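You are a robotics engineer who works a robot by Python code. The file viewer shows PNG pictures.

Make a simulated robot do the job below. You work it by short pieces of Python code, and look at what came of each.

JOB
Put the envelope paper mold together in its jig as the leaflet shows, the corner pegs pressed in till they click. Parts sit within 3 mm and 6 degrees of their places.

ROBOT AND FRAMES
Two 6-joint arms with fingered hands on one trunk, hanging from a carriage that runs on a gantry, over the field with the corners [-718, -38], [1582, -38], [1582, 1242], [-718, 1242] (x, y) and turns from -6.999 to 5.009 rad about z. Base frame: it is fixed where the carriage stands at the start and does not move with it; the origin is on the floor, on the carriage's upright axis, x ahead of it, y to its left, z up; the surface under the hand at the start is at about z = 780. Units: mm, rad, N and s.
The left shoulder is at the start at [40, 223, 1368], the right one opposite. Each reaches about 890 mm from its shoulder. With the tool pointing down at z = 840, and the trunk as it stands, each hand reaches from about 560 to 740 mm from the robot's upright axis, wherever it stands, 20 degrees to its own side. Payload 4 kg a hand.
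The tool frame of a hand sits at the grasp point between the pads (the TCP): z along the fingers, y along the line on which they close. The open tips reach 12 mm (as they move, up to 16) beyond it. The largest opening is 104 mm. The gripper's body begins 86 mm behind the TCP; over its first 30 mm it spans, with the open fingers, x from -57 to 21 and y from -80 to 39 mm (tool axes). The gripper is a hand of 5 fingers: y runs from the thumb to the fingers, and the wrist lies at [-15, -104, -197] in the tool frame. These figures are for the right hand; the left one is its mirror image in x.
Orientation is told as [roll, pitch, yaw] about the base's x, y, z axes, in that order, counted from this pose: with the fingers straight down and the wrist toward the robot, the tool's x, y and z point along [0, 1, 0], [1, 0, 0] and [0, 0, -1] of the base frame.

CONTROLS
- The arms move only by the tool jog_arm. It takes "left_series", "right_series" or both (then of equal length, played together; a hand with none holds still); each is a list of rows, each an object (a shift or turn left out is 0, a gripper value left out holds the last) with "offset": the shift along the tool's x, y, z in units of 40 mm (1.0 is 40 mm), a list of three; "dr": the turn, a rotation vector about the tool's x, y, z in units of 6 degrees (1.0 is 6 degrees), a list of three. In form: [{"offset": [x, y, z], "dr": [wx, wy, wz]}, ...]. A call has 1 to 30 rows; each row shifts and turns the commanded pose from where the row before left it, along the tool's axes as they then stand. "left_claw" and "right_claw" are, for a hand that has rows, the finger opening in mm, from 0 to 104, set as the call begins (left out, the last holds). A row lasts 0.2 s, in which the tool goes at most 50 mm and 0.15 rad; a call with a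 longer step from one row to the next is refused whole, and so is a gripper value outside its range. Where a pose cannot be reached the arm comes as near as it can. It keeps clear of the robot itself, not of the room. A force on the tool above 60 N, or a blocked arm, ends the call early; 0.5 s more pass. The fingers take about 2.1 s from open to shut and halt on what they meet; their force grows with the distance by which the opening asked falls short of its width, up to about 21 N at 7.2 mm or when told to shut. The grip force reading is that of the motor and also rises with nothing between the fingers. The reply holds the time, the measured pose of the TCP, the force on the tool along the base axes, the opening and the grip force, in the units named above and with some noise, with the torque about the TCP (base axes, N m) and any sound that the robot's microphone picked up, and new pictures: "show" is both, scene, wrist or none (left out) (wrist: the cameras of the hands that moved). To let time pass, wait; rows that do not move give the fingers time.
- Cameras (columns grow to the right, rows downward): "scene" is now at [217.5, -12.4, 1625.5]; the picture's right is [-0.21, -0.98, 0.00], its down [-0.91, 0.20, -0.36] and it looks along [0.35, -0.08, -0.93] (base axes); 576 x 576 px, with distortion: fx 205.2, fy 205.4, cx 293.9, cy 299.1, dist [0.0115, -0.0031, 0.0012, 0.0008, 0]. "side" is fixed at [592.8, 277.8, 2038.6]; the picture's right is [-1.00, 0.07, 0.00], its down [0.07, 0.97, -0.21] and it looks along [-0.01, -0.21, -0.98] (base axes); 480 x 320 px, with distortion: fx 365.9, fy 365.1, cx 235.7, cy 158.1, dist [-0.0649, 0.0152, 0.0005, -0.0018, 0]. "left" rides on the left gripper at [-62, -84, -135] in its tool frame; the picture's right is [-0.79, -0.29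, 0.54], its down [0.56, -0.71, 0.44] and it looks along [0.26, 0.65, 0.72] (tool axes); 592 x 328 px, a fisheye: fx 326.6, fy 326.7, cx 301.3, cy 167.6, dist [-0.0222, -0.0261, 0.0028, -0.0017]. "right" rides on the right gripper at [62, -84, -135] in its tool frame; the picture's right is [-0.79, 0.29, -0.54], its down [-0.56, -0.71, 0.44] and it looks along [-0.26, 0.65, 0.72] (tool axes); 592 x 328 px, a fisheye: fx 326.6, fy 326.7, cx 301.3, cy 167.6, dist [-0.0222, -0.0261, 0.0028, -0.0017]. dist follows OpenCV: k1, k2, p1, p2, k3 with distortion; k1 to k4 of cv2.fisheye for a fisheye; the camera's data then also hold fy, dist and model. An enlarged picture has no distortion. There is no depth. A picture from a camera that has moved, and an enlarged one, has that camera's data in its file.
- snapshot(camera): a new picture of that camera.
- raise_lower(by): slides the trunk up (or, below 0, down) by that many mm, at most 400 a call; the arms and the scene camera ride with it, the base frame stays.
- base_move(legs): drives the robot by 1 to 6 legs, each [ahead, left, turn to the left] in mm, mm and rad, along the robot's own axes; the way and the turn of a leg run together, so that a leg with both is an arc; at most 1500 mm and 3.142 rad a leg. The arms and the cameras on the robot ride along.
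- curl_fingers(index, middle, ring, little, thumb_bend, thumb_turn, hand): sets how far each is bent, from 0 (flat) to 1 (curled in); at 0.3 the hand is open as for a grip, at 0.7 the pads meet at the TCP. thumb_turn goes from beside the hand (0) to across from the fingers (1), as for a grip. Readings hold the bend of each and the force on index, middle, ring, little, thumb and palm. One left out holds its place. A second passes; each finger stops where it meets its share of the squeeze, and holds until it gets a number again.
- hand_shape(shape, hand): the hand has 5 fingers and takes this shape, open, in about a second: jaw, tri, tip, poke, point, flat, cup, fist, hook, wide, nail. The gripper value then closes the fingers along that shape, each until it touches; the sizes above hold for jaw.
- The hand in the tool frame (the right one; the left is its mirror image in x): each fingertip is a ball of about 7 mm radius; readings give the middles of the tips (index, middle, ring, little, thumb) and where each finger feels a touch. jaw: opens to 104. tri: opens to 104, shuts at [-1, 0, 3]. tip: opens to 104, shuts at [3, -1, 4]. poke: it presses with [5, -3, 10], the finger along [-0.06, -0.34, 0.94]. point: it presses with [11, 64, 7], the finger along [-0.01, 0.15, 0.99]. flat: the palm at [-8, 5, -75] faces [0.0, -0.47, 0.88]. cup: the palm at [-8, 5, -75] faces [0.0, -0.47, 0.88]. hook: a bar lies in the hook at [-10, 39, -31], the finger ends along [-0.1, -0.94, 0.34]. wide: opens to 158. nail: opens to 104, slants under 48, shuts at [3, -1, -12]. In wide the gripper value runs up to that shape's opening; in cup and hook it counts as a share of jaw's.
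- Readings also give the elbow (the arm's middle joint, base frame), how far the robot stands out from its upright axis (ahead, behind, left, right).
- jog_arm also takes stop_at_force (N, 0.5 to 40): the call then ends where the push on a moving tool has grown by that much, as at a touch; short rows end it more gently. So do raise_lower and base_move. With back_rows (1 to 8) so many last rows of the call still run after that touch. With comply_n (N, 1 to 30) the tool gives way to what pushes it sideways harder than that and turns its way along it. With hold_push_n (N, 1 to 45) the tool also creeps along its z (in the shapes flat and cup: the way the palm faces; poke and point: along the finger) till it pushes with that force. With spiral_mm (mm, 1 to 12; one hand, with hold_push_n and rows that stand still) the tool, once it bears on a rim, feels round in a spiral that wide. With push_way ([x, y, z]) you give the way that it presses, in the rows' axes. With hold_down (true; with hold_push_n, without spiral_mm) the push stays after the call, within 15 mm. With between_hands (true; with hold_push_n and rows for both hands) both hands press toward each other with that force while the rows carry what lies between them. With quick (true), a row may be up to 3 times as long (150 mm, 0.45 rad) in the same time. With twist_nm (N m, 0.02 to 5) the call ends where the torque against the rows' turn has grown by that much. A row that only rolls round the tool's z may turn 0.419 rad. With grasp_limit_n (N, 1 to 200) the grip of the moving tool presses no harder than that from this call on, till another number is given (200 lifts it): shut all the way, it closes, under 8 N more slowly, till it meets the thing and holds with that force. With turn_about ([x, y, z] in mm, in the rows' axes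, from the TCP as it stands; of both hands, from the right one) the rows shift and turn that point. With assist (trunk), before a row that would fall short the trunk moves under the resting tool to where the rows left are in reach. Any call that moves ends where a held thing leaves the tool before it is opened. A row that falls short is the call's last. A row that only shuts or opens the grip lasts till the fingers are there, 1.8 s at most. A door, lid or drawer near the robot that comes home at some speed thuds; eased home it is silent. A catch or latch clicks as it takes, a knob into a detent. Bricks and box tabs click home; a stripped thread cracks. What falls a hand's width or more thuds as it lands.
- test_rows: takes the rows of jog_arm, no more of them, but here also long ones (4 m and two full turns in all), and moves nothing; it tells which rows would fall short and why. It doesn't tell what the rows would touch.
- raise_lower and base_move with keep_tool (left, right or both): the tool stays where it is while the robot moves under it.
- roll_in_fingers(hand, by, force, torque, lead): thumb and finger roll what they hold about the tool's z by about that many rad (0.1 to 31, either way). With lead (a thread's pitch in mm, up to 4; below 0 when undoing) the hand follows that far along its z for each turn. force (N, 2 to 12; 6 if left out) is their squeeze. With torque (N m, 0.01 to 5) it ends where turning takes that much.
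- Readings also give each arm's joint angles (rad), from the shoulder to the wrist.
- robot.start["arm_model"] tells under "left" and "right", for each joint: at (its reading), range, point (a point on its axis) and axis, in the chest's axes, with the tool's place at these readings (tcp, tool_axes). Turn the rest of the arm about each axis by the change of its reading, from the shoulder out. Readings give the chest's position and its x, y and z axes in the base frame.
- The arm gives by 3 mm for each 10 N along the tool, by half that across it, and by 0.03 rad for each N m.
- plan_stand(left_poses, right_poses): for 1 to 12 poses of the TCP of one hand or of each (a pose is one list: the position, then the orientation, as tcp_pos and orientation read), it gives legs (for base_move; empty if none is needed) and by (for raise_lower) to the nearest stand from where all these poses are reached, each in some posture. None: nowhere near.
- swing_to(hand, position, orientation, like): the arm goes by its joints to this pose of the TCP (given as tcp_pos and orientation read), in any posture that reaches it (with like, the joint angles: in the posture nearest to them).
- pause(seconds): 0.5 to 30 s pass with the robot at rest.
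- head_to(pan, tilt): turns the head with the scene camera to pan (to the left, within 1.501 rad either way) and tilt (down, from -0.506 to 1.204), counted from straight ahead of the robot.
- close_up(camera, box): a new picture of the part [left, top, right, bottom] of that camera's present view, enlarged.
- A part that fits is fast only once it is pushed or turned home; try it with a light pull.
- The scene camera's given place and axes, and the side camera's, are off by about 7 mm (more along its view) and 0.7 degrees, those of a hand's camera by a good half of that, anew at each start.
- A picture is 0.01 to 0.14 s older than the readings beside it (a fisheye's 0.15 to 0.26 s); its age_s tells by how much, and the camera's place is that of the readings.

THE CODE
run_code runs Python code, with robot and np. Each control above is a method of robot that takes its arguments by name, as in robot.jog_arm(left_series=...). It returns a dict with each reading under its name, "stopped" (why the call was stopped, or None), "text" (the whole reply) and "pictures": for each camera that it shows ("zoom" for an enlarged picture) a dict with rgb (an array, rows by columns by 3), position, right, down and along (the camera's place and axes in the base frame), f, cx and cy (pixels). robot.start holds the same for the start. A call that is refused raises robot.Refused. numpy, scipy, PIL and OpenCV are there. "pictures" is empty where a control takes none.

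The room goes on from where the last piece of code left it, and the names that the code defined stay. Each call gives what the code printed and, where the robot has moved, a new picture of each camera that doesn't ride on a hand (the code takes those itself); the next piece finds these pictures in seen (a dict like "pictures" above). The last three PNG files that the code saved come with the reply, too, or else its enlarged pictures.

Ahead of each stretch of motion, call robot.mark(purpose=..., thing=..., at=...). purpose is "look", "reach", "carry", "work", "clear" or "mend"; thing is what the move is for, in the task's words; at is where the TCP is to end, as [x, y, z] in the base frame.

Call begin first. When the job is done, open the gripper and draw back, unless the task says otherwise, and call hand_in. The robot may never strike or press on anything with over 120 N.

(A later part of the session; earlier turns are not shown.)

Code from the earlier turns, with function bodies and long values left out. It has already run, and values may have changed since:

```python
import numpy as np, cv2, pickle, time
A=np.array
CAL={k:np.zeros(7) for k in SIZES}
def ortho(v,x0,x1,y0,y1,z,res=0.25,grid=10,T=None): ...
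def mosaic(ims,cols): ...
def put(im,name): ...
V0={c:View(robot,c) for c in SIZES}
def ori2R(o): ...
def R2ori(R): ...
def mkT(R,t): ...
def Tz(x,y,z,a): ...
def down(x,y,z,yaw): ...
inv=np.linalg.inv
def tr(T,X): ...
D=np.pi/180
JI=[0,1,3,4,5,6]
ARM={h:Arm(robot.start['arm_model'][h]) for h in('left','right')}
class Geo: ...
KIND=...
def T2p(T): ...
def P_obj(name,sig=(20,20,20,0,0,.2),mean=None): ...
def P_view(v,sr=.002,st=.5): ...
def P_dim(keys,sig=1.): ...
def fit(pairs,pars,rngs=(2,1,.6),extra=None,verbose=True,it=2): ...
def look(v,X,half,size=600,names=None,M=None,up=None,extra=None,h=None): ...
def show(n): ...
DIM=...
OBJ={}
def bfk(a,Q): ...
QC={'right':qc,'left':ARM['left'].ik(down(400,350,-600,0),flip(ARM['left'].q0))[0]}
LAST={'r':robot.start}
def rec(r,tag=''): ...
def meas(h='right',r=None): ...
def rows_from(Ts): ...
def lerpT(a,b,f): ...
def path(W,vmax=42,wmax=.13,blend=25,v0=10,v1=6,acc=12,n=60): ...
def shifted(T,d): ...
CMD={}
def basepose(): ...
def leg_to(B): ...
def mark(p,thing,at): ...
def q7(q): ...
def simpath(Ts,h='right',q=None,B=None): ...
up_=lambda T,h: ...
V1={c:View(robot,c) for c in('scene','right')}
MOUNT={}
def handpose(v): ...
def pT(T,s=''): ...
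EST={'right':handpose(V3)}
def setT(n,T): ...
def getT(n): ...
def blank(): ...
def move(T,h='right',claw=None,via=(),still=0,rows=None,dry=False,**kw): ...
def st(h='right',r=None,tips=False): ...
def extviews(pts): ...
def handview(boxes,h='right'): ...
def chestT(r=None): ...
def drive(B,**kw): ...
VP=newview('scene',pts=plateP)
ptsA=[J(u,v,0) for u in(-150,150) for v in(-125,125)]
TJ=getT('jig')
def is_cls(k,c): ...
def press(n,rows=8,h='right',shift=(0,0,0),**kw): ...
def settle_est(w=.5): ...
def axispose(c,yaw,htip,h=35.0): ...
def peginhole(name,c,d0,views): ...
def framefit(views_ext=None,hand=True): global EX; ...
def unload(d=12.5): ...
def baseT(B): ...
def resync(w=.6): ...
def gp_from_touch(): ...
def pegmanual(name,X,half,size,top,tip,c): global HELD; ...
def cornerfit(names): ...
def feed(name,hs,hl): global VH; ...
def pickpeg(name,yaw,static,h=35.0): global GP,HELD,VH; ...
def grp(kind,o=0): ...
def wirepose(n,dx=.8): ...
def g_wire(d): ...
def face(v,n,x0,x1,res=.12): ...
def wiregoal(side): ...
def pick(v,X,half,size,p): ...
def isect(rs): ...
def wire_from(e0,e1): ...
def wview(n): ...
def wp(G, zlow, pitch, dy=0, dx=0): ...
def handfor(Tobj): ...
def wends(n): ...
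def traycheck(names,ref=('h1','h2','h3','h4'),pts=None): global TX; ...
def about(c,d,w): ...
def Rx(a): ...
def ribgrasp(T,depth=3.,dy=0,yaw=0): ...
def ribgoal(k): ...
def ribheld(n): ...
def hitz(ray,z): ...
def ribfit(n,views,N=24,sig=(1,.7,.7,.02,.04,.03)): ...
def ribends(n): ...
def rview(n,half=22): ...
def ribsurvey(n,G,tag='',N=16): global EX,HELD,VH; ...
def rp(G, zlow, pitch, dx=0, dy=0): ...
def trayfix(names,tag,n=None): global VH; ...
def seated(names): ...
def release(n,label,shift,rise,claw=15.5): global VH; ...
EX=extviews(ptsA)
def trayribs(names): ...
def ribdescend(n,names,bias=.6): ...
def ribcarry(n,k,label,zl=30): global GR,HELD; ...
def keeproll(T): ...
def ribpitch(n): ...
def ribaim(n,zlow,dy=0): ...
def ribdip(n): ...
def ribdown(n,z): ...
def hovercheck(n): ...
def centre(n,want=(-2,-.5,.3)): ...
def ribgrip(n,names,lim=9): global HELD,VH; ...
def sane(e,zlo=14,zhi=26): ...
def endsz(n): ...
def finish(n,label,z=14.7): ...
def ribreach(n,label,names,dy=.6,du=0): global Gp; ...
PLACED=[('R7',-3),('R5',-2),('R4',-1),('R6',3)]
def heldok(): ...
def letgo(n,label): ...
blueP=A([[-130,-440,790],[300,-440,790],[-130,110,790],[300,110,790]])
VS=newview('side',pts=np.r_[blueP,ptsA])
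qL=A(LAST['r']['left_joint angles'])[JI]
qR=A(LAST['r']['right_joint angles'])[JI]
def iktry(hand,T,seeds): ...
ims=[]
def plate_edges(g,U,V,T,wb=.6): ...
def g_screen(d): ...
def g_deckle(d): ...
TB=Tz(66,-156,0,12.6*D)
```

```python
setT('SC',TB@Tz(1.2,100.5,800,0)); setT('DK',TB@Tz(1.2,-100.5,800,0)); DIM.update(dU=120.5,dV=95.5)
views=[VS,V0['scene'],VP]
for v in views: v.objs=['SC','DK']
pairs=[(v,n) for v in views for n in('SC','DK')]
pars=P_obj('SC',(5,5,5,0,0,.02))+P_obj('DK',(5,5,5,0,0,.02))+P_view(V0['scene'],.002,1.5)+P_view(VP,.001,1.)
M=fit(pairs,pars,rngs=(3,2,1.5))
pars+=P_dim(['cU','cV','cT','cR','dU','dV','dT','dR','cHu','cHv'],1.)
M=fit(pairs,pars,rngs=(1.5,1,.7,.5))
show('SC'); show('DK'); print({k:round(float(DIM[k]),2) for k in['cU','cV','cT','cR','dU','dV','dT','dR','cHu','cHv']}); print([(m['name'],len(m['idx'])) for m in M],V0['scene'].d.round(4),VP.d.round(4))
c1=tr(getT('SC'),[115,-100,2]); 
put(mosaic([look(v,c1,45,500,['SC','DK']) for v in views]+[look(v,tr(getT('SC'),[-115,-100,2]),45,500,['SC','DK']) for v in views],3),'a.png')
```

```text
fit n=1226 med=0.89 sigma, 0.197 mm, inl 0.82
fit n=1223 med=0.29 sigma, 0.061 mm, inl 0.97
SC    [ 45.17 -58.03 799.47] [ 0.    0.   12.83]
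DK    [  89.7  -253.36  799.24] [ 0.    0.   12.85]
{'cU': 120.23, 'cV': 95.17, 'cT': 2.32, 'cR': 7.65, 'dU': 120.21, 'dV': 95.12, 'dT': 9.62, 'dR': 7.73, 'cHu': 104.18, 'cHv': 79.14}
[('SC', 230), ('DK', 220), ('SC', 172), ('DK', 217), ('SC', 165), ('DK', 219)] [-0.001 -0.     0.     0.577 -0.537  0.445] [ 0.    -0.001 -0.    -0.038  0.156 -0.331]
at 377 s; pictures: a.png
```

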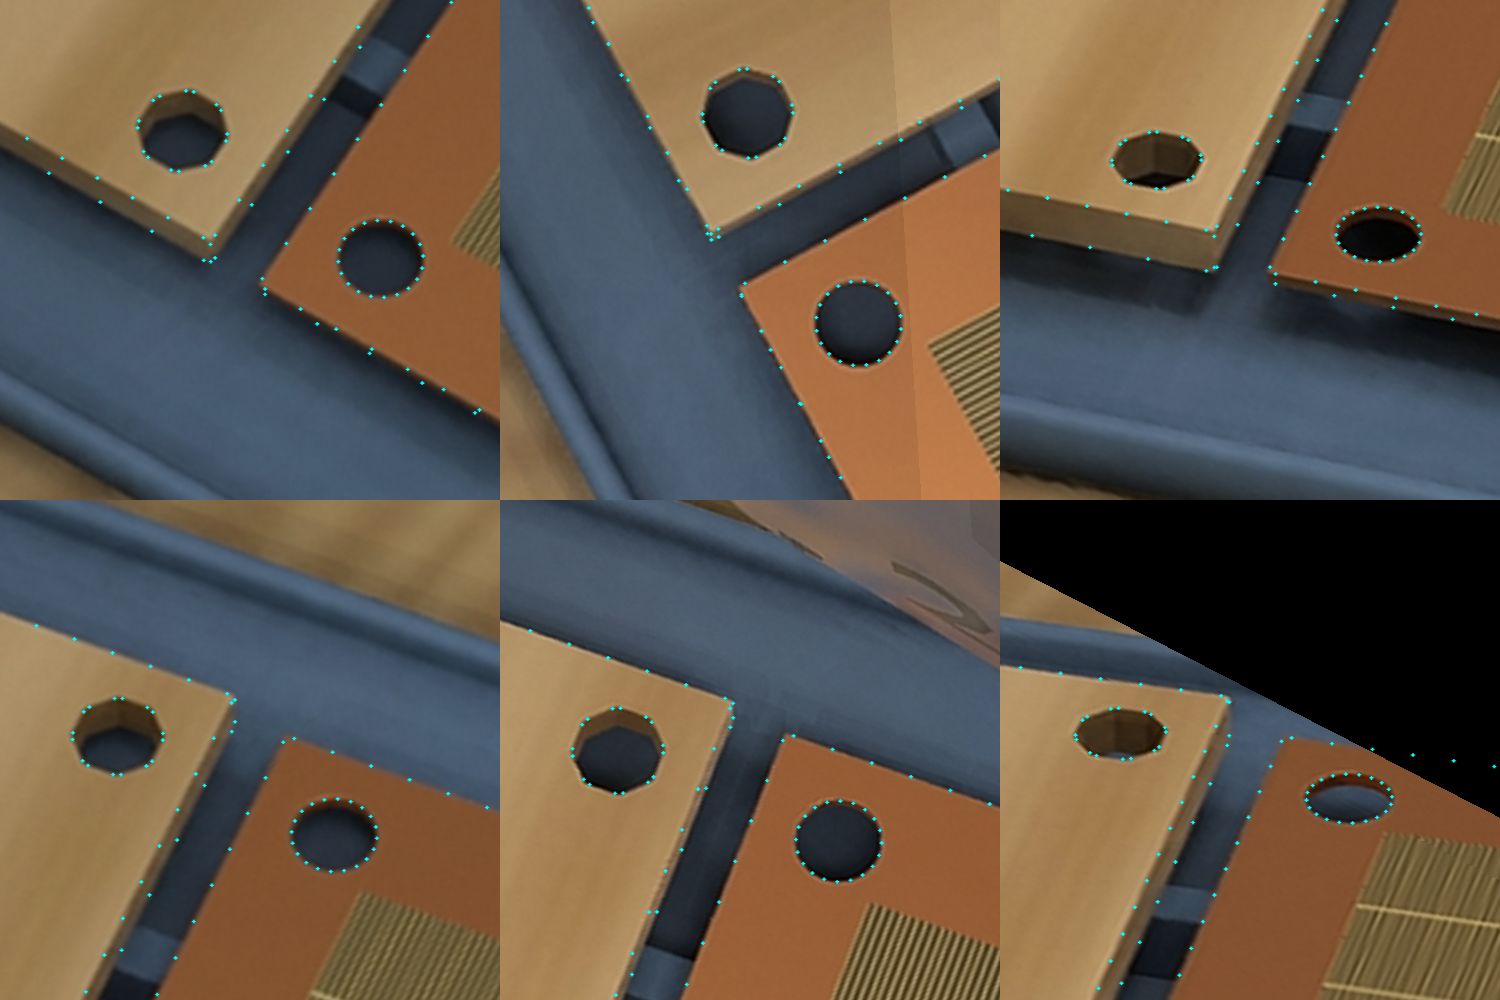

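```python
def relpose(hand,d,z,roll=12,yaw=5.5,w=133):
    s=-1 if hand=='right' else 1
    return mkT(ori2R([-s*roll*D,0,s*yaw*D]),[d,s*w,z])
for roll in(10,15,20):
  for H in(1330,1370):
    for d in(520,560,600,640):
        s=''
        for dz in(0,70):
            q,ok,sv,mg=iktry('right',relpose('right',d,801+dz-H,roll),[QC['right']])[0]; s+=' | %s sv %.2f mg %.2f q2m %.2f'%(q.round(2) if ok else '---',sv,mg,q[1]-np.interp(q[0],[-.4,0,.6],[-.14,-.21,-.3]))
        print(roll,H,d,s)
# leaflet's edge
put(mosaic([look(VS,[320,-260,880],190,600),look(VP,[320,-260,880],190,600)],2),'a.png')
```

```text
10 1330 520  | [ 0.09 -0.3   1.55 -0.21 -0.98  0.14] sv 0.42 mg 0.10 q2m -0.08 | [ 0.12 -0.36  1.74 -0.24 -1.19  0.09] sv 0.44 mg 0.04 q2m -0.13
10 1330 560  | [ 0.21 -0.27  1.4  -0.2  -0.95  0.18] sv 0.41 mg 0.13 q2m -0.03 | [ 0.23 -0.31  1.6  -0.22 -1.17  0.14] sv 0.45 mg 0.09 q2m -0.07
10 1330 600  | [ 0.34 -0.24  1.23 -0.19 -0.91  0.22] sv 0.39 mg 0.16 q2m 0.02 | [ 0.35 -0.28  1.44 -0.2  -1.12  0.18] sv 0.45 mg 0.12 q2m -0.01
10 1330 640  | [ 0.48 -0.21  1.01 -0.18 -0.83  0.26] sv 0.34 mg 0.19 q2m 0.07 | [ 0.47 -0.24  1.25 -0.18 -1.06  0.22] sv 0.43 mg 0.16 q2m 0.04
10 1370 520  | [ 0.1  -0.27  1.41 -0.2  -0.85  0.17] sv 0.38 mg 0.13 q2m -0.05 | [ 0.1  -0.33  1.64 -0.22 -1.07  0.11] sv 0.43 mg 0.08 q2m -0.10
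10 1370 560  | [ 0.22 -0.24  1.26 -0.19 -0.82  0.21] sv 0.36 mg 0.16 q2m -0.00 | [ 0.21 -0.29  1.49 -0.21 -1.05  0.16] sv 0.43 mg 0.11 q2m -0.05
10 1370 600  | [ 0.36 -0.22  1.07 -0.19 -0.77  0.25] sv 0.33 mg 0.18 q2m 0.04 | [ 0.33 -0.26  1.32 -0.19 -1.    0.2 ] sv 0.42 mg 0.15 q2m 0.00
10 1370 640  | [ 0.51 -0.2   0.82 -0.18 -0.68  0.3 ] sv 0.26 mg 0.20 q2m 0.09 | [ 0.47 -0.23  1.13 -0.18 -0.94  0.24] sv 0.38 mg 0.17 q2m 0.05
15 1330 520  | [ 0.09 -0.26  1.57 -0.08 -0.99  0.14] sv 0.43 mg 0.14 q2m -0.04 | [ 0.11 -0.31  1.76 -0.12 -1.2   0.11] sv 0.44 mg 0.09 q2m -0.08
15 1330 560  | [ 0.2  -0.23  1.42 -0.07 -0.96  0.17] sv 0.43 mg 0.17 q2m 0.01 | [ 0.22 -0.27  1.62 -0.1  -1.17  0.16] sv 0.46 mg 0.13 q2m -0.03
15 1330 600  | [ 0.33 -0.21  1.25 -0.06 -0.91  0.2 ] sv 0.41 mg 0.19 q2m 0.05 | [ 0.34 -0.24  1.46 -0.09 -1.13  0.19] sv 0.47 mg 0.16 q2m 0.02
15 1330 640  | [ 0.47 -0.18  1.04 -0.04 -0.84  0.23] sv 0.36 mg 0.22 q2m 0.10 | [ 0.46 -0.21  1.28 -0.07 -1.06  0.22] sv 0.45 mg 0.19 q2m 0.07
15 1370 520  | [ 0.09 -0.23  1.44 -0.06 -0.86  0.15] sv 0.40 mg 0.17 q2m -0.01 | [ 0.09 -0.28  1.66 -0.1  -1.08  0.13] sv 0.45 mg 0.12 q2m -0.06
15 1370 560  | [ 0.22 -0.21  1.28 -0.06 -0.83  0.18] sv 0.39 mg 0.19 q2m 0.03 | [ 0.21 -0.25  1.52 -0.09 -1.05  0.17] sv 0.45 mg 0.15 q2m -0.01
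15 1370 600  | [ 0.35 -0.19  1.09 -0.04 -0.77  0.21] sv 0.36 mg 0.21 q2m 0.07 | [ 0.33 -0.22  1.35 -0.07 -1.    0.2 ] sv 0.44 mg 0.18 q2m 0.04
15 1370 640  | [ 0.5  -0.17  0.85 -0.03 -0.68  0.23] sv 0.29 mg 0.23 q2m 0.12 | [ 0.46 -0.2   1.16 -0.05 -0.94  0.23] sv 0.40 mg 0.21 q2m 0.08
20 1330 520  | [ 0.08 -0.22  1.59  0.05 -0.99  0.14] sv 0.44 mg 0.18 q2m 0.01 | [ 0.1  -0.26  1.78 -0.   -1.2   0.15] sv 0.44 mg 0.14 q2m -0.04
20 1330 560  | [ 0.2  -0.19  1.44  0.06 -0.96  0.17] sv 0.44 mg 0.21 q2m 0.05 | [ 0.21 -0.23  1.64  0.01 -1.17  0.18] sv 0.46 mg 0.17 q2m 0.01
20 1330 600  | [ 0.32 -0.17  1.27  0.07 -0.91  0.19] sv 0.42 mg 0.23 q2m 0.09 | [ 0.33 -0.2   1.48  0.03 -1.12  0.21] sv 0.47 mg 0.20 q2m 0.06
20 1330 640  | [ 0.46 -0.15  1.06  0.09 -0.83  0.2 ] sv 0.37 mg 0.25 q2m 0.13 | [ 0.45 -0.18  1.3   0.05 -1.06  0.22] sv 0.46 mg 0.23 q2m 0.10
20 1370 520  | [ 0.09 -0.19  1.45  0.07 -0.86  0.13] sv 0.41 mg 0.21 q2m 0.03 | [ 0.08 -0.23  1.68  0.03 -1.08  0.15] sv 0.45 mg 0.17 q2m -0.01
20 1370 560  | [ 0.21 -0.17  1.3   0.08 -0.83  0.15] sv 0.40 mg 0.23 q2m 0.07 | [ 0.2  -0.21  1.53  0.04 -1.05  0.17] sv 0.46 mg 0.19 q2m 0.03
20 1370 600  | [ 0.34 -0.16  1.11  0.1  -0.77  0.17] sv 0.37 mg 0.24 q2m 0.10 | [ 0.32 -0.18  1.37  0.05 -1.    0.2 ] sv 0.45 mg 0.22 q2m 0.07
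20 1370 640  | [ 0.5  -0.14  0.87  0.12 -0.68  0.17] sv 0.29 mg 0.26 q2m 0.14 | [ 0.45 -0.16  1.17  0.07 -0.93  0.21] sv 0.41 mg 0.24 q2m 0.11
at 377 s; pictures: a.png
```

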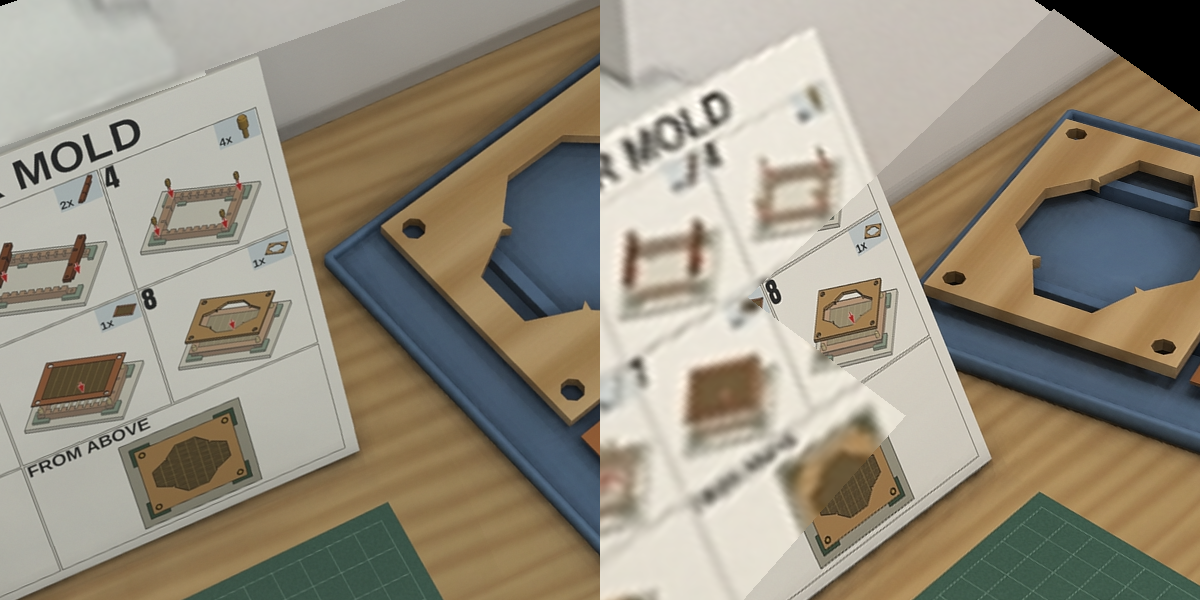

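```python
X0=[320,-260,880]
for pa,pb in(((259,57),(213,29)),((358,451),(391,459))):
    print(isect([pick(VS,X0,190,600,pa),pick(VP,X0,190,600,pb)]))
def standfor(T,d):
    # T: plate pose with x along its long side, yaw about 13 or -19 deg; the robot stands on its +y side
    p=tr(T,[0,d,0]); return A([p[0],p[1],T2p(T)[5]/D-90,basepose()[3]])
DD=630
for n,T in(('SC',getT('SC')),('DK',getT('DK')),('jig',TJ)): print(n,standfor(T,DD).round(1))
# where the left hand's body would be at the deckle
B=standfor(getT('DK'),DD); TL=baseT(B)@relpose('left',DD,802,14); 
for p in([61,74,-20],[61,39,-86],[61,39,-130],[61,-80,-116],[15,-104,-197]): print(p,tr(TL,p).round())
put(cv2.resize(robot.start['pictures']['scene']['rgb'],None,fx=1.5,fy=1.5),'a.png')
```

```text
(array([ 307.227, -340.003, 1039.869]), [1.18, 1.18])
(array([ 313.919, -187.103,  783.226]), [0.1, 0.1])
SC [ -94.7  556.2  -77.2 1369.5]
DK [ -50.4  360.9  -77.2 1369.5]
jig [ 756.2  616.6 -109.  1369.5]
[61, 74, -20] [ 303. -274.  807.]
[61, 39, -86] [ 308. -236.  871.]
[61, 39, -130] [ 318. -232.  913.]
[61, -80, -116] [ 277. -120.  900.]
[15, -104, -197] [ 246. -105.  990.]
at 377 s; pictures: a.png
```

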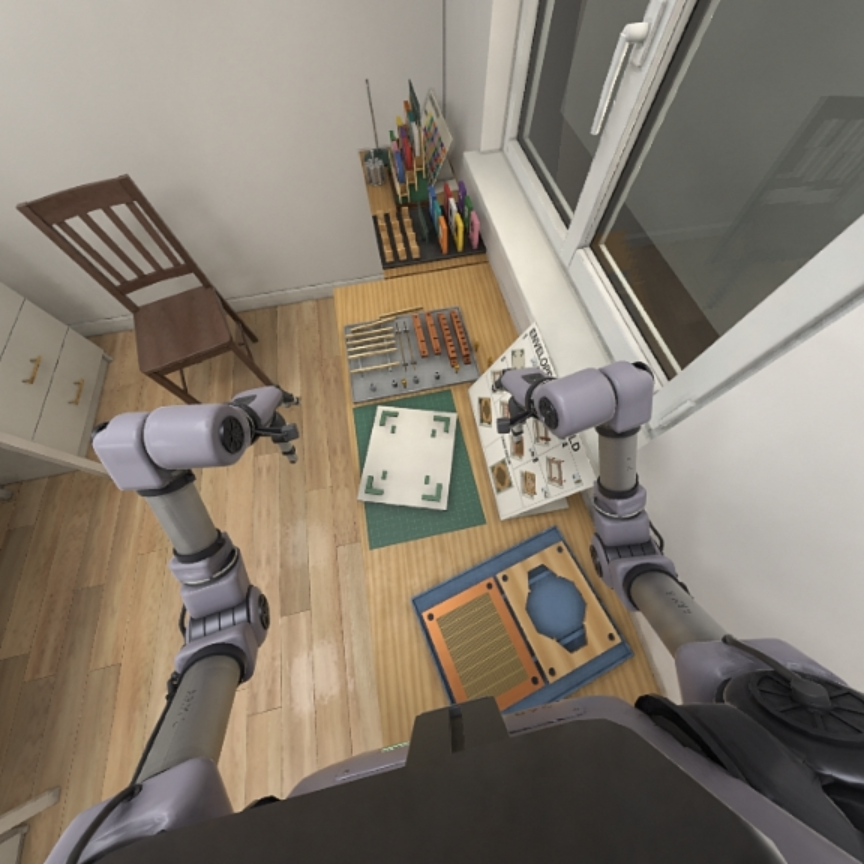

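```python
ROLL=14
B0=basepose(); BS=standfor(getT('SC'),DD)
E=EST['right']; Tup=mkT(ori2R([0,0,-32*D]),[585,0,878])
def simdrive(Ba,Bb,T,q,n=12):
    a=ARM['right']; out=[]
    for f in np.linspace(0,1,n):
        B=Ba*(1-f)+Bb*f; q,ok=a.ik(inv(Tz(B[0],B[1],B[3],B[2]*D))@T,q); _,t,P,Ax=bfk(a,q[None]); Jm=np.concatenate([np.cross(Ax,t[:,None]-P)/300,Ax],2)
        out.append((ok,np.linalg.svd(Jm,compute_uv=False)[0,-1].round(2),round(q[1]-np.interp(q[0],[-.4,0,.6],[-.14,-.21,-.3]),2)))
    print(out,q.round(2)); return q
q=simpath(path([E,up_(E,30),Tup]))[-1]
h=-68.; fw=A([np.cos(h*D),np.sin(h*D)]); lf=A([-fw[1],fw[0]])
B1=A([*(Tup[:2,3]-620*fw+150*lf),h,B0[3]]); print(B0,B1,BS,leg_to(B1))
q=simdrive(B0,B1,Tup,q)
print(LAST['r']['stands out'])
blank()
```

```text
sim ok True min margin 0.61 min sv 0.134 max step 0.09 end [-0.54  1.32  1.46  2.12 -0.59 -1.19] sv end 0.13
[ 964.    566.1   -62.51 1369.5 ] [ 491.821  631.045  -68.    1369.5  ] [ -94.735  556.235  -77.169 1369.5  ] [-256.7249329683953, -401.7917341039141, -0.0958201164669097]
[(True, np.float64(0.13), np.float64(1.46)), (True, np.float64(0.18), np.float64(1.35)), (True, np.float64(0.24), np.float64(1.22)), (True, np.float64(0.29), np.float64(1.08)), (True, np.float64(0.35), np.float64(0.94)), (True, np.float64(0.39), np.float64(0.81)), (True, np.float64(0.42), np.float64(0.67)), (True, np.float64(0.44), np.float64(0.54)), (True, np.float64(0.46), np.float64(0.43)), (True, np.float64(0.46), np.float64(0.33)), (True, np.float64(0.44), np.float64(0.24)), (True, np.float64(0.4), np.float64(0.16))] [ 0.5  -0.12  1.22  0.26 -1.18 -0.63]
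[596.0, 94.0, 392.0, 730.0]
at 377 s; pictures: z.png
```

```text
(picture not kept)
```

```python
mark('clear','seventh rib',Tup)
r=move(Tup,via=[shifted(up_(E,4),TJ[:3,0]*.4),up_(E,32)],blend=[1,12],v0=4,vmax=25)
TRp=baseT(BS)@relpose('right',DD,801,ROLL); TLp=baseT(BS)@relpose('left',DD,801,ROLL); pT(TRp); pT(TLp)
mark('reach','screen',TRp)
r=drive(B1,keep_tool='right'); EST['right']=meas()
if r['stopped'] is None: r=drive(BS)
st('left')
X=seated(PLACED)
```

```text
t=378.7 right [586.    0.7 878.4] [  0.    -0.06 -32.14] F [0.1, -0.2, 0.5] Tq [0.01, 0.02, 0.0] w 12.7 g 0.1 ff [0.0, 0.0, 0.1, 0.0, 0.0, 0.0] stop: None
 [-84.51 -87.57 801.  ] [ 14.     0.   -82.67]
 [174.85 -28.5  801.  ] [-14.     0.   -71.67]
stand [ 499.7    646.6    -68.358 1368.8  ] None
t=388.8 right [589.4  17.3 878.9] [  0.    -0.17 -32.43] F [0.0, -0.5, 0.0] Tq [0.01, 0.0, -0.03] w 12.8 g 0.1 ff [0.1, 0.0, 0.0, 0.0, 0.0, 0.1] stop: None
stand [ -84.9    553.1    -75.694 1367.7  ] None
t=392.2 right [-78.6 -83.6 878.6] [  0.17  -0.23 -39.76] F [-0.4, 0.2, -0.3] Tq [-0.01, 0.02, 0.01] w 12.8 g 0.0 ff [0.1, 0.0, 0.0, 0.1, 0.1, 0.1] stop: None
t=392.2 left [ 254.1  101.3 1113.5] [ -0.06   0.   -75.69] F [0.7, 0.1, -0.9] Tq [0.03, -0.03, -0.01] w 103.4 g 0.0 ff [0.1, 0.0, 0.1, 0.1, 0.0, 0.0] stop: None
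   starts [152, 152, 152, 152, 152]
   error of R7 xyz [-0.27  0.57 -0.11] rx ry rz [ 0.16  1.09 -0.17]
   bottom ends [array([-72.37, -80.92,  13.11]), array([-72.66,  80.88,  13.57])]
   starts [156, 156, 156, 156, 156]
   error of R5 xyz [-0.16  0.62 -0.07] rx ry rz [ 0.25  0.17 -0.12]
   bottom ends [array([-48.2 , -80.85,  13.05]), array([-48.62,  80.95,  13.75])]
   starts [151, 151, 151, 151, 151]
   error of R4 xyz [ 0.13 -0.36 -0.03] rx ry rz [ 0.22 -0.72 -0.14]
   bottom ends [array([-23.92, -81.81,  13.14]), array([-24.3 ,  79.99,  13.75])]
   starts [93, 92, 92, 92, 91]
   error of R6 xyz [ 1.28  0.98 -0.99] rx ry rz [-0.02 -5.17 -0.08]
   bottom ends [array([ 73.3 , -80.39,  12.56]), array([72.77, 81.41, 12.5 ])]
   starts [119, 119, 119, 118, 118]
   error of R3 xyz [ 0.55 -0.28  0.29] rx ry rz [-0.09 -1.91 -0.12]
   bottom ends [array([  0.51, -81.71,  13.9 ]), array([ 0.1 , 80.09, 13.66])]
   starts [100, 100, 100, 100, 99]
   error of R2 xyz [ 1.1   0.41 -0.86] rx ry rz [-0.29 -3.01 -0.13]
   bottom ends [array([ 25.04, -81.  ,  13.05]), array([24.68, 80.8 , 12.23])]
   starts [98, 98, 98, 97, 95]
   error of R1 xyz [ 1.16 -0.5  -0.97] rx ry rz [-0.3  -4.14 -0.13]
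   bottom ends [array([ 49.1 , -81.89,  12.97]), array([48.73, 79.91, 12.12])]
at 392 s; pictures: scene, side, b.png
```

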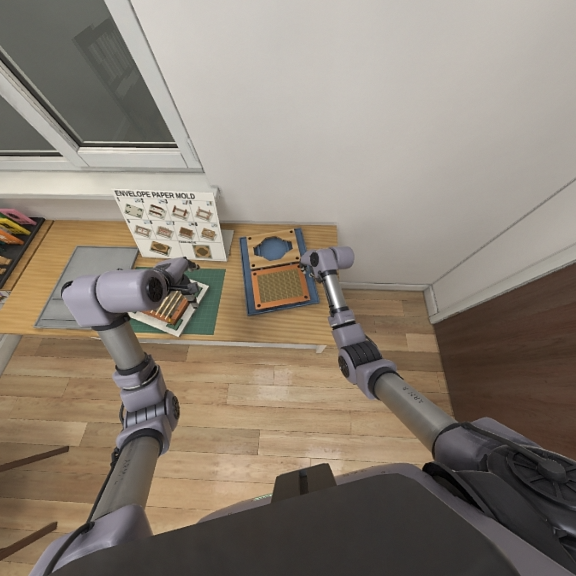

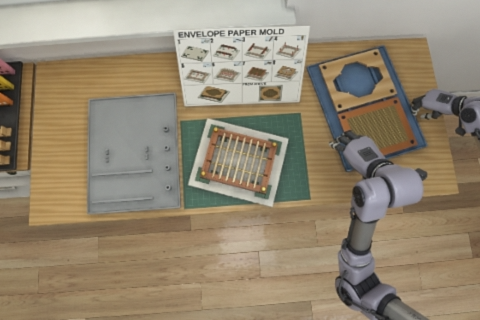

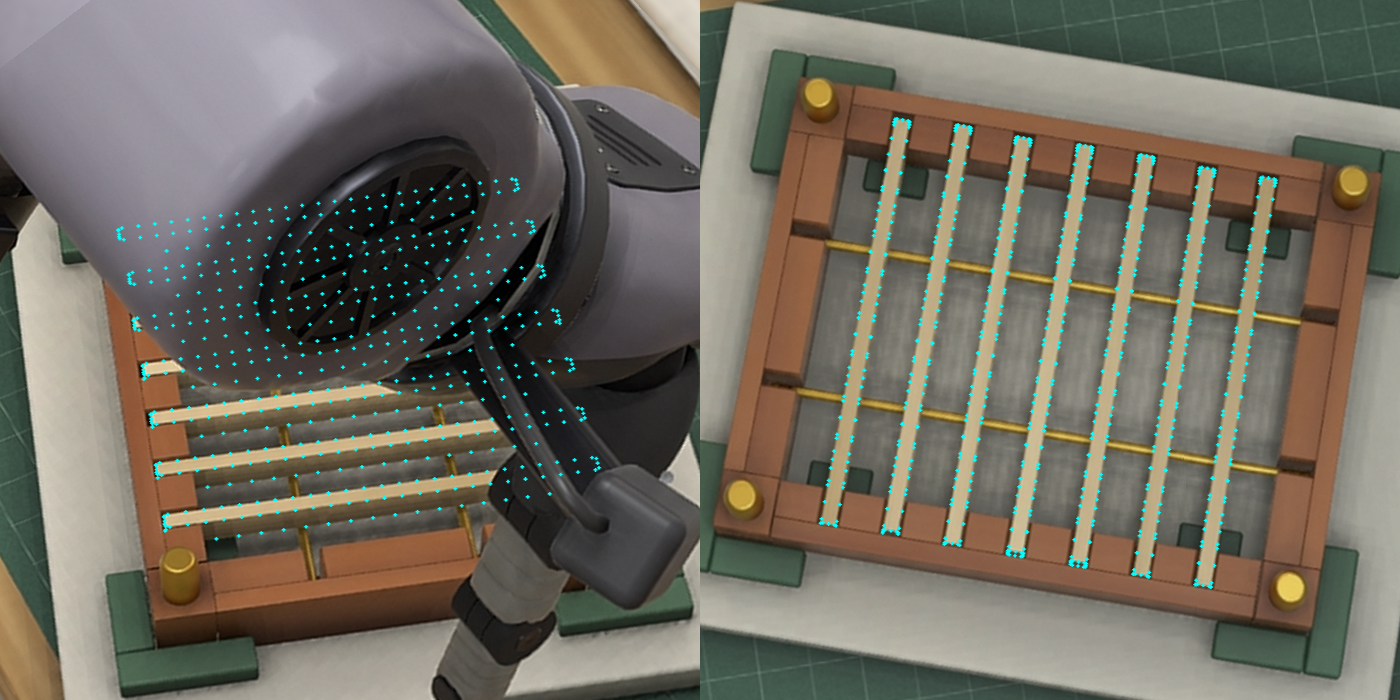

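```python
def plateviews(pts,static,moving,sig=(3,3,1,0,0,.02)):
    global EX
    EX=extviews(pts)
    for w,pw in EX:
        w.objs=list(set(static+moving)); fit([(w,k) for k in static+moving],P_view(w,*pw),rngs=(4,2,1),verbose=False)
    pars=sum([P_view(w,*pw) for w,pw in EX],[])+sum([P_obj(n,sig) for n in moving],[])
    M=fit([(w,k) for w,_ in EX for k in static+moving],pars,rngs=(1.5,1,.6)); print([(m['v'].cam,m['name'],len(m['idx'])) for m in M]); print([w.d.round(4) for w,_ in EX])
    for n in moving: show(n)
plateviews(np.r_[blueP,ptsA],['jig','plate','S2','L1'],['SC','DK'])
put(mosaic([look(w,[66,-156,800],270,650,['SC','DK']) for w,_ in EX],2),'a.png')
def gripposes(T,gap,z,roll=ROLL,ti=None,tt=None,dv=(0,0),rollL=None):
    """hand poses whose index and thumb sides stand `gap` off the short edges of the plate at T; z = TCP height"""
    out={}
    for h,s in(('right',-1),('left',1)):
        tips=A(LAST['r'][h+'_fingertips']); i_=tips[0] if ti is None else A(ti)*[-s,1,1]; t_=tips[4] if tt is None else A(tt)
        ro=roll if(h=='right' or rollL is None) else rollL
        best=None
        for yw in np.arange(-12,12,.02):
            R=ori2R([-s*ro*D,0,(-90+s*yw)*D]); a=s*(R@i_)[0]-7; b=s*(R@t_)[0]-8
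            if best is None or abs(a-b)<best[0]: best=(abs(a-b),R,a,yw)
        _,R,a,yw=best; mid=(R@i_+R@t_)/2
        P=Tz(*T[:3,3],T2p(T)[5])@mkT(R,[s*(120+gap-a),dv[h=='left']-mid[1],0]); P[2,3]=z; out[h]=P
    return out
GP2=gripposes(getT('SC'),5,801,ti=[10.5,52,3.5],tt=[0,-53,2])
for h in GP2: pT(GP2[h],h)
Ci=inv(chestT())
for h in GP2:
    for dz in(0,40,100):
        q,ok,sv,mg=iktry(h,Ci@up_(GP2[h],dz),[QC[h]])[0]; print(h,dz,q.round(2),ok,round(sv,2),round(q[1]-np.interp(q[0],[-.4,0,.6],[-.14,-.21,-.3]),2))
TLh=shifted(up_(GP2['left'],100),[12,3,0]); qh=iktry('left',Ci@TLh,[QC['left']])[0][0]; q0=A(LAST['r']['left_joint angles'])[JI]
for f in np.linspace(0,1,11):
    T=chestT()@ARM['left'].fk(q0*(1-f)+qh*f); print(round(f,1),T[:3,3].round(),'cam',tr(T,[-62,-84,-135]).round(),'wrist',tr(T,[15,-104,-197]).round())
```

```text
fit n=1517 med=0.38 sigma, 0.091 mm, inl 0.88
[('scene', 'jig', 43), ('scene', 'plate', 31), ('scene', 'S2', 92), ('scene', 'L1', 76), ('scene', 'SC', 194), ('scene', 'DK', 198), ('side', 'jig', 139), ('side', 'plate', 75), ('side', 'S2', 132), ('side', 'L1', 157), ('side', 'SC', 160), ('side', 'DK', 220)]
[array([-0.001, -0.001,  0.   ,  1.839,  0.686, -1.381]), array([ 0.   ,  0.   ,  0.   ,  0.068, -0.104,  0.148])]
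SC    [ 45.28 -57.83 799.96] [ 0.   0.  12.8]
DK    [  89.7 -253.2  799.5] [ 0.    0.   12.85]
right [-89.57 -88.45 801.  ] [ 14.    0.  -82.4]
left [180.11 -27.17 801.  ] [-14.   0. -72.]
right 0 [ 0.41 -0.14  1.01 -0.01 -0.75  0.22] True 0.35 0.14
right 40 [ 0.39 -0.15  1.18 -0.03 -0.9   0.22] True 0.41 0.12
right 100 [ 0.39 -0.17  1.37 -0.04 -1.09  0.22] True 0.46 0.1
left 0 [ 0.46 -0.21  0.92 -0.08 -0.71  0.22] True 0.31 0.07
left 40 [ 0.43 -0.23  1.09 -0.09 -0.86  0.21] True 0.37 0.05
left 100 [ 0.43 -0.26  1.29 -0.11 -1.05  0.19] True 0.44 0.02
0.0 [ 253.  103. 1111.] cam [ 173.  169. 1246.] wrist [ 242.  207. 1308.]
0.1 [ 173.   54. 1151.] cam [ 154.  152. 1289.] wrist [ 241.  202. 1304.]
0.2 [ 116.   27. 1225.] cam [ 166.  144. 1339.] wrist [ 243.  196. 1298.]
0.3 [ 108.   16. 1314.] cam [ 213.  138. 1370.] wrist [ 249.  188. 1290.]
0.4 [ 156.    8. 1383.] cam [ 278.  126. 1361.] wrist [ 256.  178. 1277.]
0.5 [ 243.   -6. 1401.] cam [ 330.  108. 1308.] wrist [ 264.  165. 1259.]
0.6 [ 332.  -28. 1351.] cam [ 346.   87. 1226.] wrist [ 268.  151. 1234.]
0.7 [ 384.  -51. 1244.] cam [ 317.   70. 1144.] wrist [ 268.  135. 1203.]
0.8 [ 375.  -63. 1110.] cam [ 259.   60. 1086.] wrist [ 261.  120. 1167.]
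0.9 [304. -55. 985.] cam [ 195.   54. 1057.] wrist [ 245.  106. 1128.]
1.0 [192. -24. 901.] cam [ 140.   47. 1047.] wrist [ 219.   94. 1089.]
at 392 s; pictures: a.png
```

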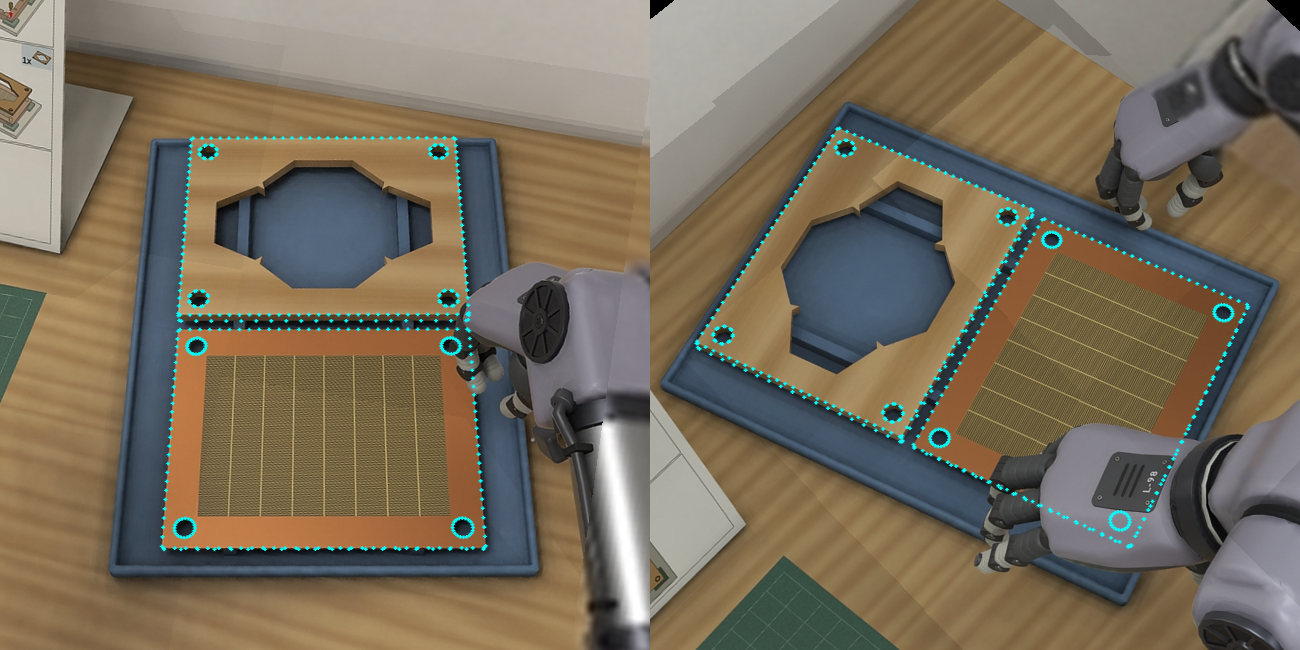

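```python
mark('reach','screen',GP2['left'])
TLh=shifted(up_(GP2['left'],85),[8,2,0]); qh=iktry('left',Ci@TLh,[QC['left']])[0][0]
try:
    r=rec(robot.swing_to(hand='left',position=[float(x) for x in TLh[:3,3]],orientation=[float(x) for x in R2ori(TLh[:3,:3])],like=q7(qh)),'swing'); st('left',tips=True)
    for h in('left','right'):
        r=rec(robot.hand_shape(shape='tip',hand=h),'shape'); st(h,tips=True)
except robot.Refused as e: print('refused',e)
```

```text
t=397.2 left [187.9 -24.  885.5] [-13.81  -0.06 -72.08] F [-0.3, 0.9, -0.5] Tq [-0.01, 0.01, 0.01] w 103.8 g 0.2 ff [0.0, 0.0, 0.1, 0.0, 0.1, 0.1] stop: None
   tips [[-11.4, 58.3, 3.5], [9.9, 59.2, 3.5], [30.4, 58.9, 0.0], [55.5, 55.1, -18.0], [0.0, -59.4, 1.5]] chest [-86.6, 552.9, 1368.4]
t=398.1 left [187.8 -23.7 885.5] [-13.81  -0.06 -72.08] F [-1.1, -0.1, -0.6] Tq [-0.01, -0.01, 0.01] w 99.1 g 0.1 ff [0.0, 0.1, 0.0, 0.0, 0.0, 0.1] stop: None
   tips [[-10.7, 56.5, 2.9], [9.6, -4.4, -45.3], [25.9, -6.7, -51.0], [43.0, -11.2, -56.0], [0.0, -59.4, 1.5]] chest [-86.6, 552.9, 1368.4]
t=399.0 right [-79.6 -82.7 878.2] [  0.06  -0.23 -39.76] F [0.2, 0.2, 0.6] Tq [-0.03, 0.02, 0.02] w 98.5 g 0.1 ff [0.0, 0.0, 0.0, 0.0, 0.1, 0.1] stop: None
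   tips [[11.5, 57.3, 2.2], [-10.2, -3.8, -45.3], [-25.6, -6.9, -55.8], [-42.5, -9.7, -61.6], [-0.3, -57.6, 2.2]] chest [-86.6, 552.9, 1368.4]
at 399 s; pictures: scene, side
```

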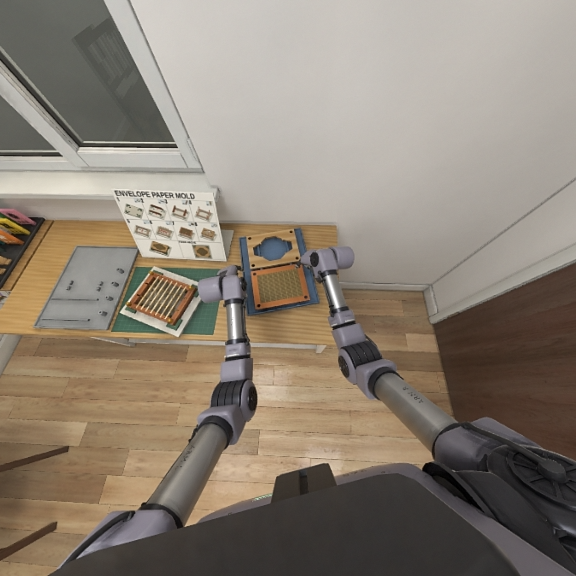

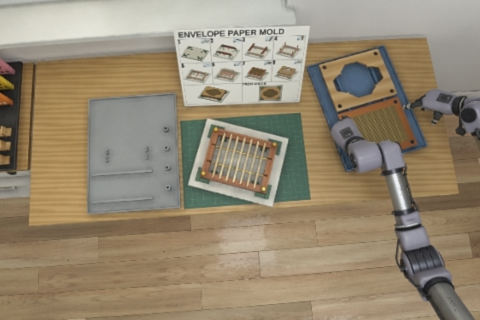

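```python
for h in('left','right'): CMD[h]=meas(h); EST[h]=meas(h)
def resample(Ts,n):
    out=[]
    for x in np.linspace(0,len(Ts)-1,n+1):
        k=min(int(x),len(Ts)-2); out.append(lerpT(Ts[k],Ts[k+1],x-k))
    return out
def jog2(P,claw=None,still=0,dry=False,**kw):
    """P: per hand the list of estimated poses after the present one"""
    k={}; C={}; m0={h:meas(h) for h in P}
    for h,Ts in P.items():
        dR=EST[h][:3,:3].T@CMD[h][:3,:3]; dp=CMD[h][:3,3]-EST[h][:3,3]
        C[h]=[mkT(t[:3,:3]@dR,t[:3,3]+dp) for t in [EST[h]]+list(Ts)]
        k[h+'_series']=rows_from(C[h])+[{'offset':[0,0,0],'dr':[0,0,0]}]*still
    if dry:
        for h in P: simpath(C[h],h)
        t=robot.test_rows(**k)['text']; print(t[:400]); return 'short' not in t
    if claw is not None:
        for h in P: k[h+'_claw']=float(claw)
    r=rec(robot.jog_arm(**k,**kw),'jog2')
    for h in P:
        if r['stopped'] is None and not any(x in kw for x in('hold_push_n','comply_n')): CMD[h]=C[h][-1]; EST[h]=P[h][-1].copy()
        else:
            E0=EST[h]; EST[h]=shifted(mkT(meas(h)[:3,:3]@m0[h][:3,:3].T@E0[:3,:3],E0[:3,3]),meas(h)[:3,3]-m0[h][:3,3]); CMD[h]=meas(h)
    for h in P: st2(h)
    extra=[l for l in r['text'].split('\n') if not l.startswith(('time_s','left_','right_','trunk travel','robot x','stands out','chest ','head pan','right joints','left joints'))]
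    print('   stop:',r['stopped'],extra); return r
def st2(h):
    r=LAST['r']; print('t=%.1f'%r['time_s'],h,A(r[h+'_tcp_pos']),(A(r[h+'_orientation'])/D).round(2),'F',r[h+'_force'],'mean',r.get(h+'_mean force') if (h+'_mean force') in r['text'] else None,'Tq',r[h+'_wrist_torque'],'ff',[r[h+'_finger forces'][i] for i in(0,4)],'tips',[r[h+'_fingertips'][i] for i in(0,4)],[l for l in r['text'].split('\n') if l.startswith(h+'_touch')])
def move2(G,via=None,claw=None,still=0,dry=False,**kw):
    pk={k:kw.pop(k) for k in list(kw) if k in('vmax','wmax','blend','v0','v1','acc')}
    P={h:path([EST[h]]+list((via or {}).get(h,[]))+[G[h]],**pk) for h in G}; n=max(len(p) for p in P.values())-1
    return jog2({h:resample(p,n)[1:] for h,p in P.items()},claw,still,dry,**kw)
TI=[10.3,50,3.]; TT=[0,-50.5,2.2]
GP2=gripposes(getT('SC'),4.5,801,ti=TI,tt=TT)
G={h:up_(GP2[h],24) for h in GP2}
assert move2(G,dry=True,vmax=25)
r=move2(G,claw=86,still=3,vmax=25)
HV={}
def handfix(names,tag=''):
    for h in('right','left'):
        v=handview([[0,10,592,328]],h); v.objs=list(names)
        if h in HV and tag!='new': v.d[:]=HV[h].d
        M=fit([(v,n) for n in names],P_view(v,.006,3),rngs=(5,3,1.5,.8,.5)); HV[h]=v
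        print('  ',h,[(m['name'],len(m['idx'])) for m in M],v.d.round(4)); pT(handpose(v),'   vis'); pT(meas(h),'   read')
handfix(['SC','DK'],'new')
put(mosaic([cv2.resize(HV[h].raw['rgb'],None,fx=1.3,fy=1.3) for h in('left','right')],2),'a.png')
put(mosaic([look(HV[h],tr(getT('SC'),[s*105,-30,0]),110,700,['SC','DK']) for h,s in(('left',1),('right',-1))],2),'b.png')
```

```text
sim ok True min margin 0.25 min sv 0.382 max step 0.13 end [ 0.4  -0.15  1.11 -0.03 -0.84  0.22] sv end 0.38
sim ok True min margin 0.17 min sv 0.348 max step 0.04 end [ 0.44 -0.22  1.03 -0.08 -0.8   0.21] sv end 0.35
every row is in reach
left fingertips at the last pose, as now bent (base frame): [[187.0, -86.0, 825.0], [199.0, -18.0, 869.0], [214.0, -10.0, 874.0], [230.0, -2.0, 875.0], [161.0, 28.0, 824.0]]
right fingertips at the last pose, as now bent (base frame): [[-69.0, -144.0, 824.0], [-108.0, -88.0, 866.0], [-127.0, -87.0, 873.0], [-144.0, -86.0, 875.0], [-95.0, -31.0, 823.0]]
t=401.6 right [-88.7 -89.9 823.9] [ 14.04  -0.06 -82.62] F [-0.4, 0.1, 0.4] mean [-0.34, -0.08, -0.1] Tq [0.0, -0.02, -0.01] ff [0.0, 0.0] tips [[9.8, 48.6, 4.1], [-0.7, -50.7, 2.7]] []
t=401.6 left [179.3 -27.1 826.9] [-14.27   0.11 -72.14] F [-0.4, -0.2, 1.2] mean [0.36, -0.04, -0.1] Tq [-0.05, -0.03, 0.0] ff [0.0, 0.0] tips [[-10.5, 49.4, 3.8], [-0.4, -50.9, 2.9]] []
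   stop: None []
fit n=296 med=0.65 sigma, 0.050 mm, inl 1.00
   right [('SC', 152), ('DK', 144)] [-0.001  0.    -0.001 -0.557  0.973  0.201]
   vis [-88.9  -89.12 823.  ] [ 13.97  -0.02 -82.6 ]
   read [-88.7 -89.9 823.9] [ 14.04  -0.06 -82.62]
fit n=267 med=0.68 sigma, 0.050 mm, inl 1.00
   left [('SC', 119), ('DK', 148)] [ 0.002  0.001 -0.001  0.471  1.003  1.596]
   vis [179.28 -27.47 825.01] [-14.37   0.05 -72.13]
   read [179.3 -27.1 826.9] [-14.27   0.11 -72.14]
at 402 s; pictures: scene, side, a.png, b.png
```

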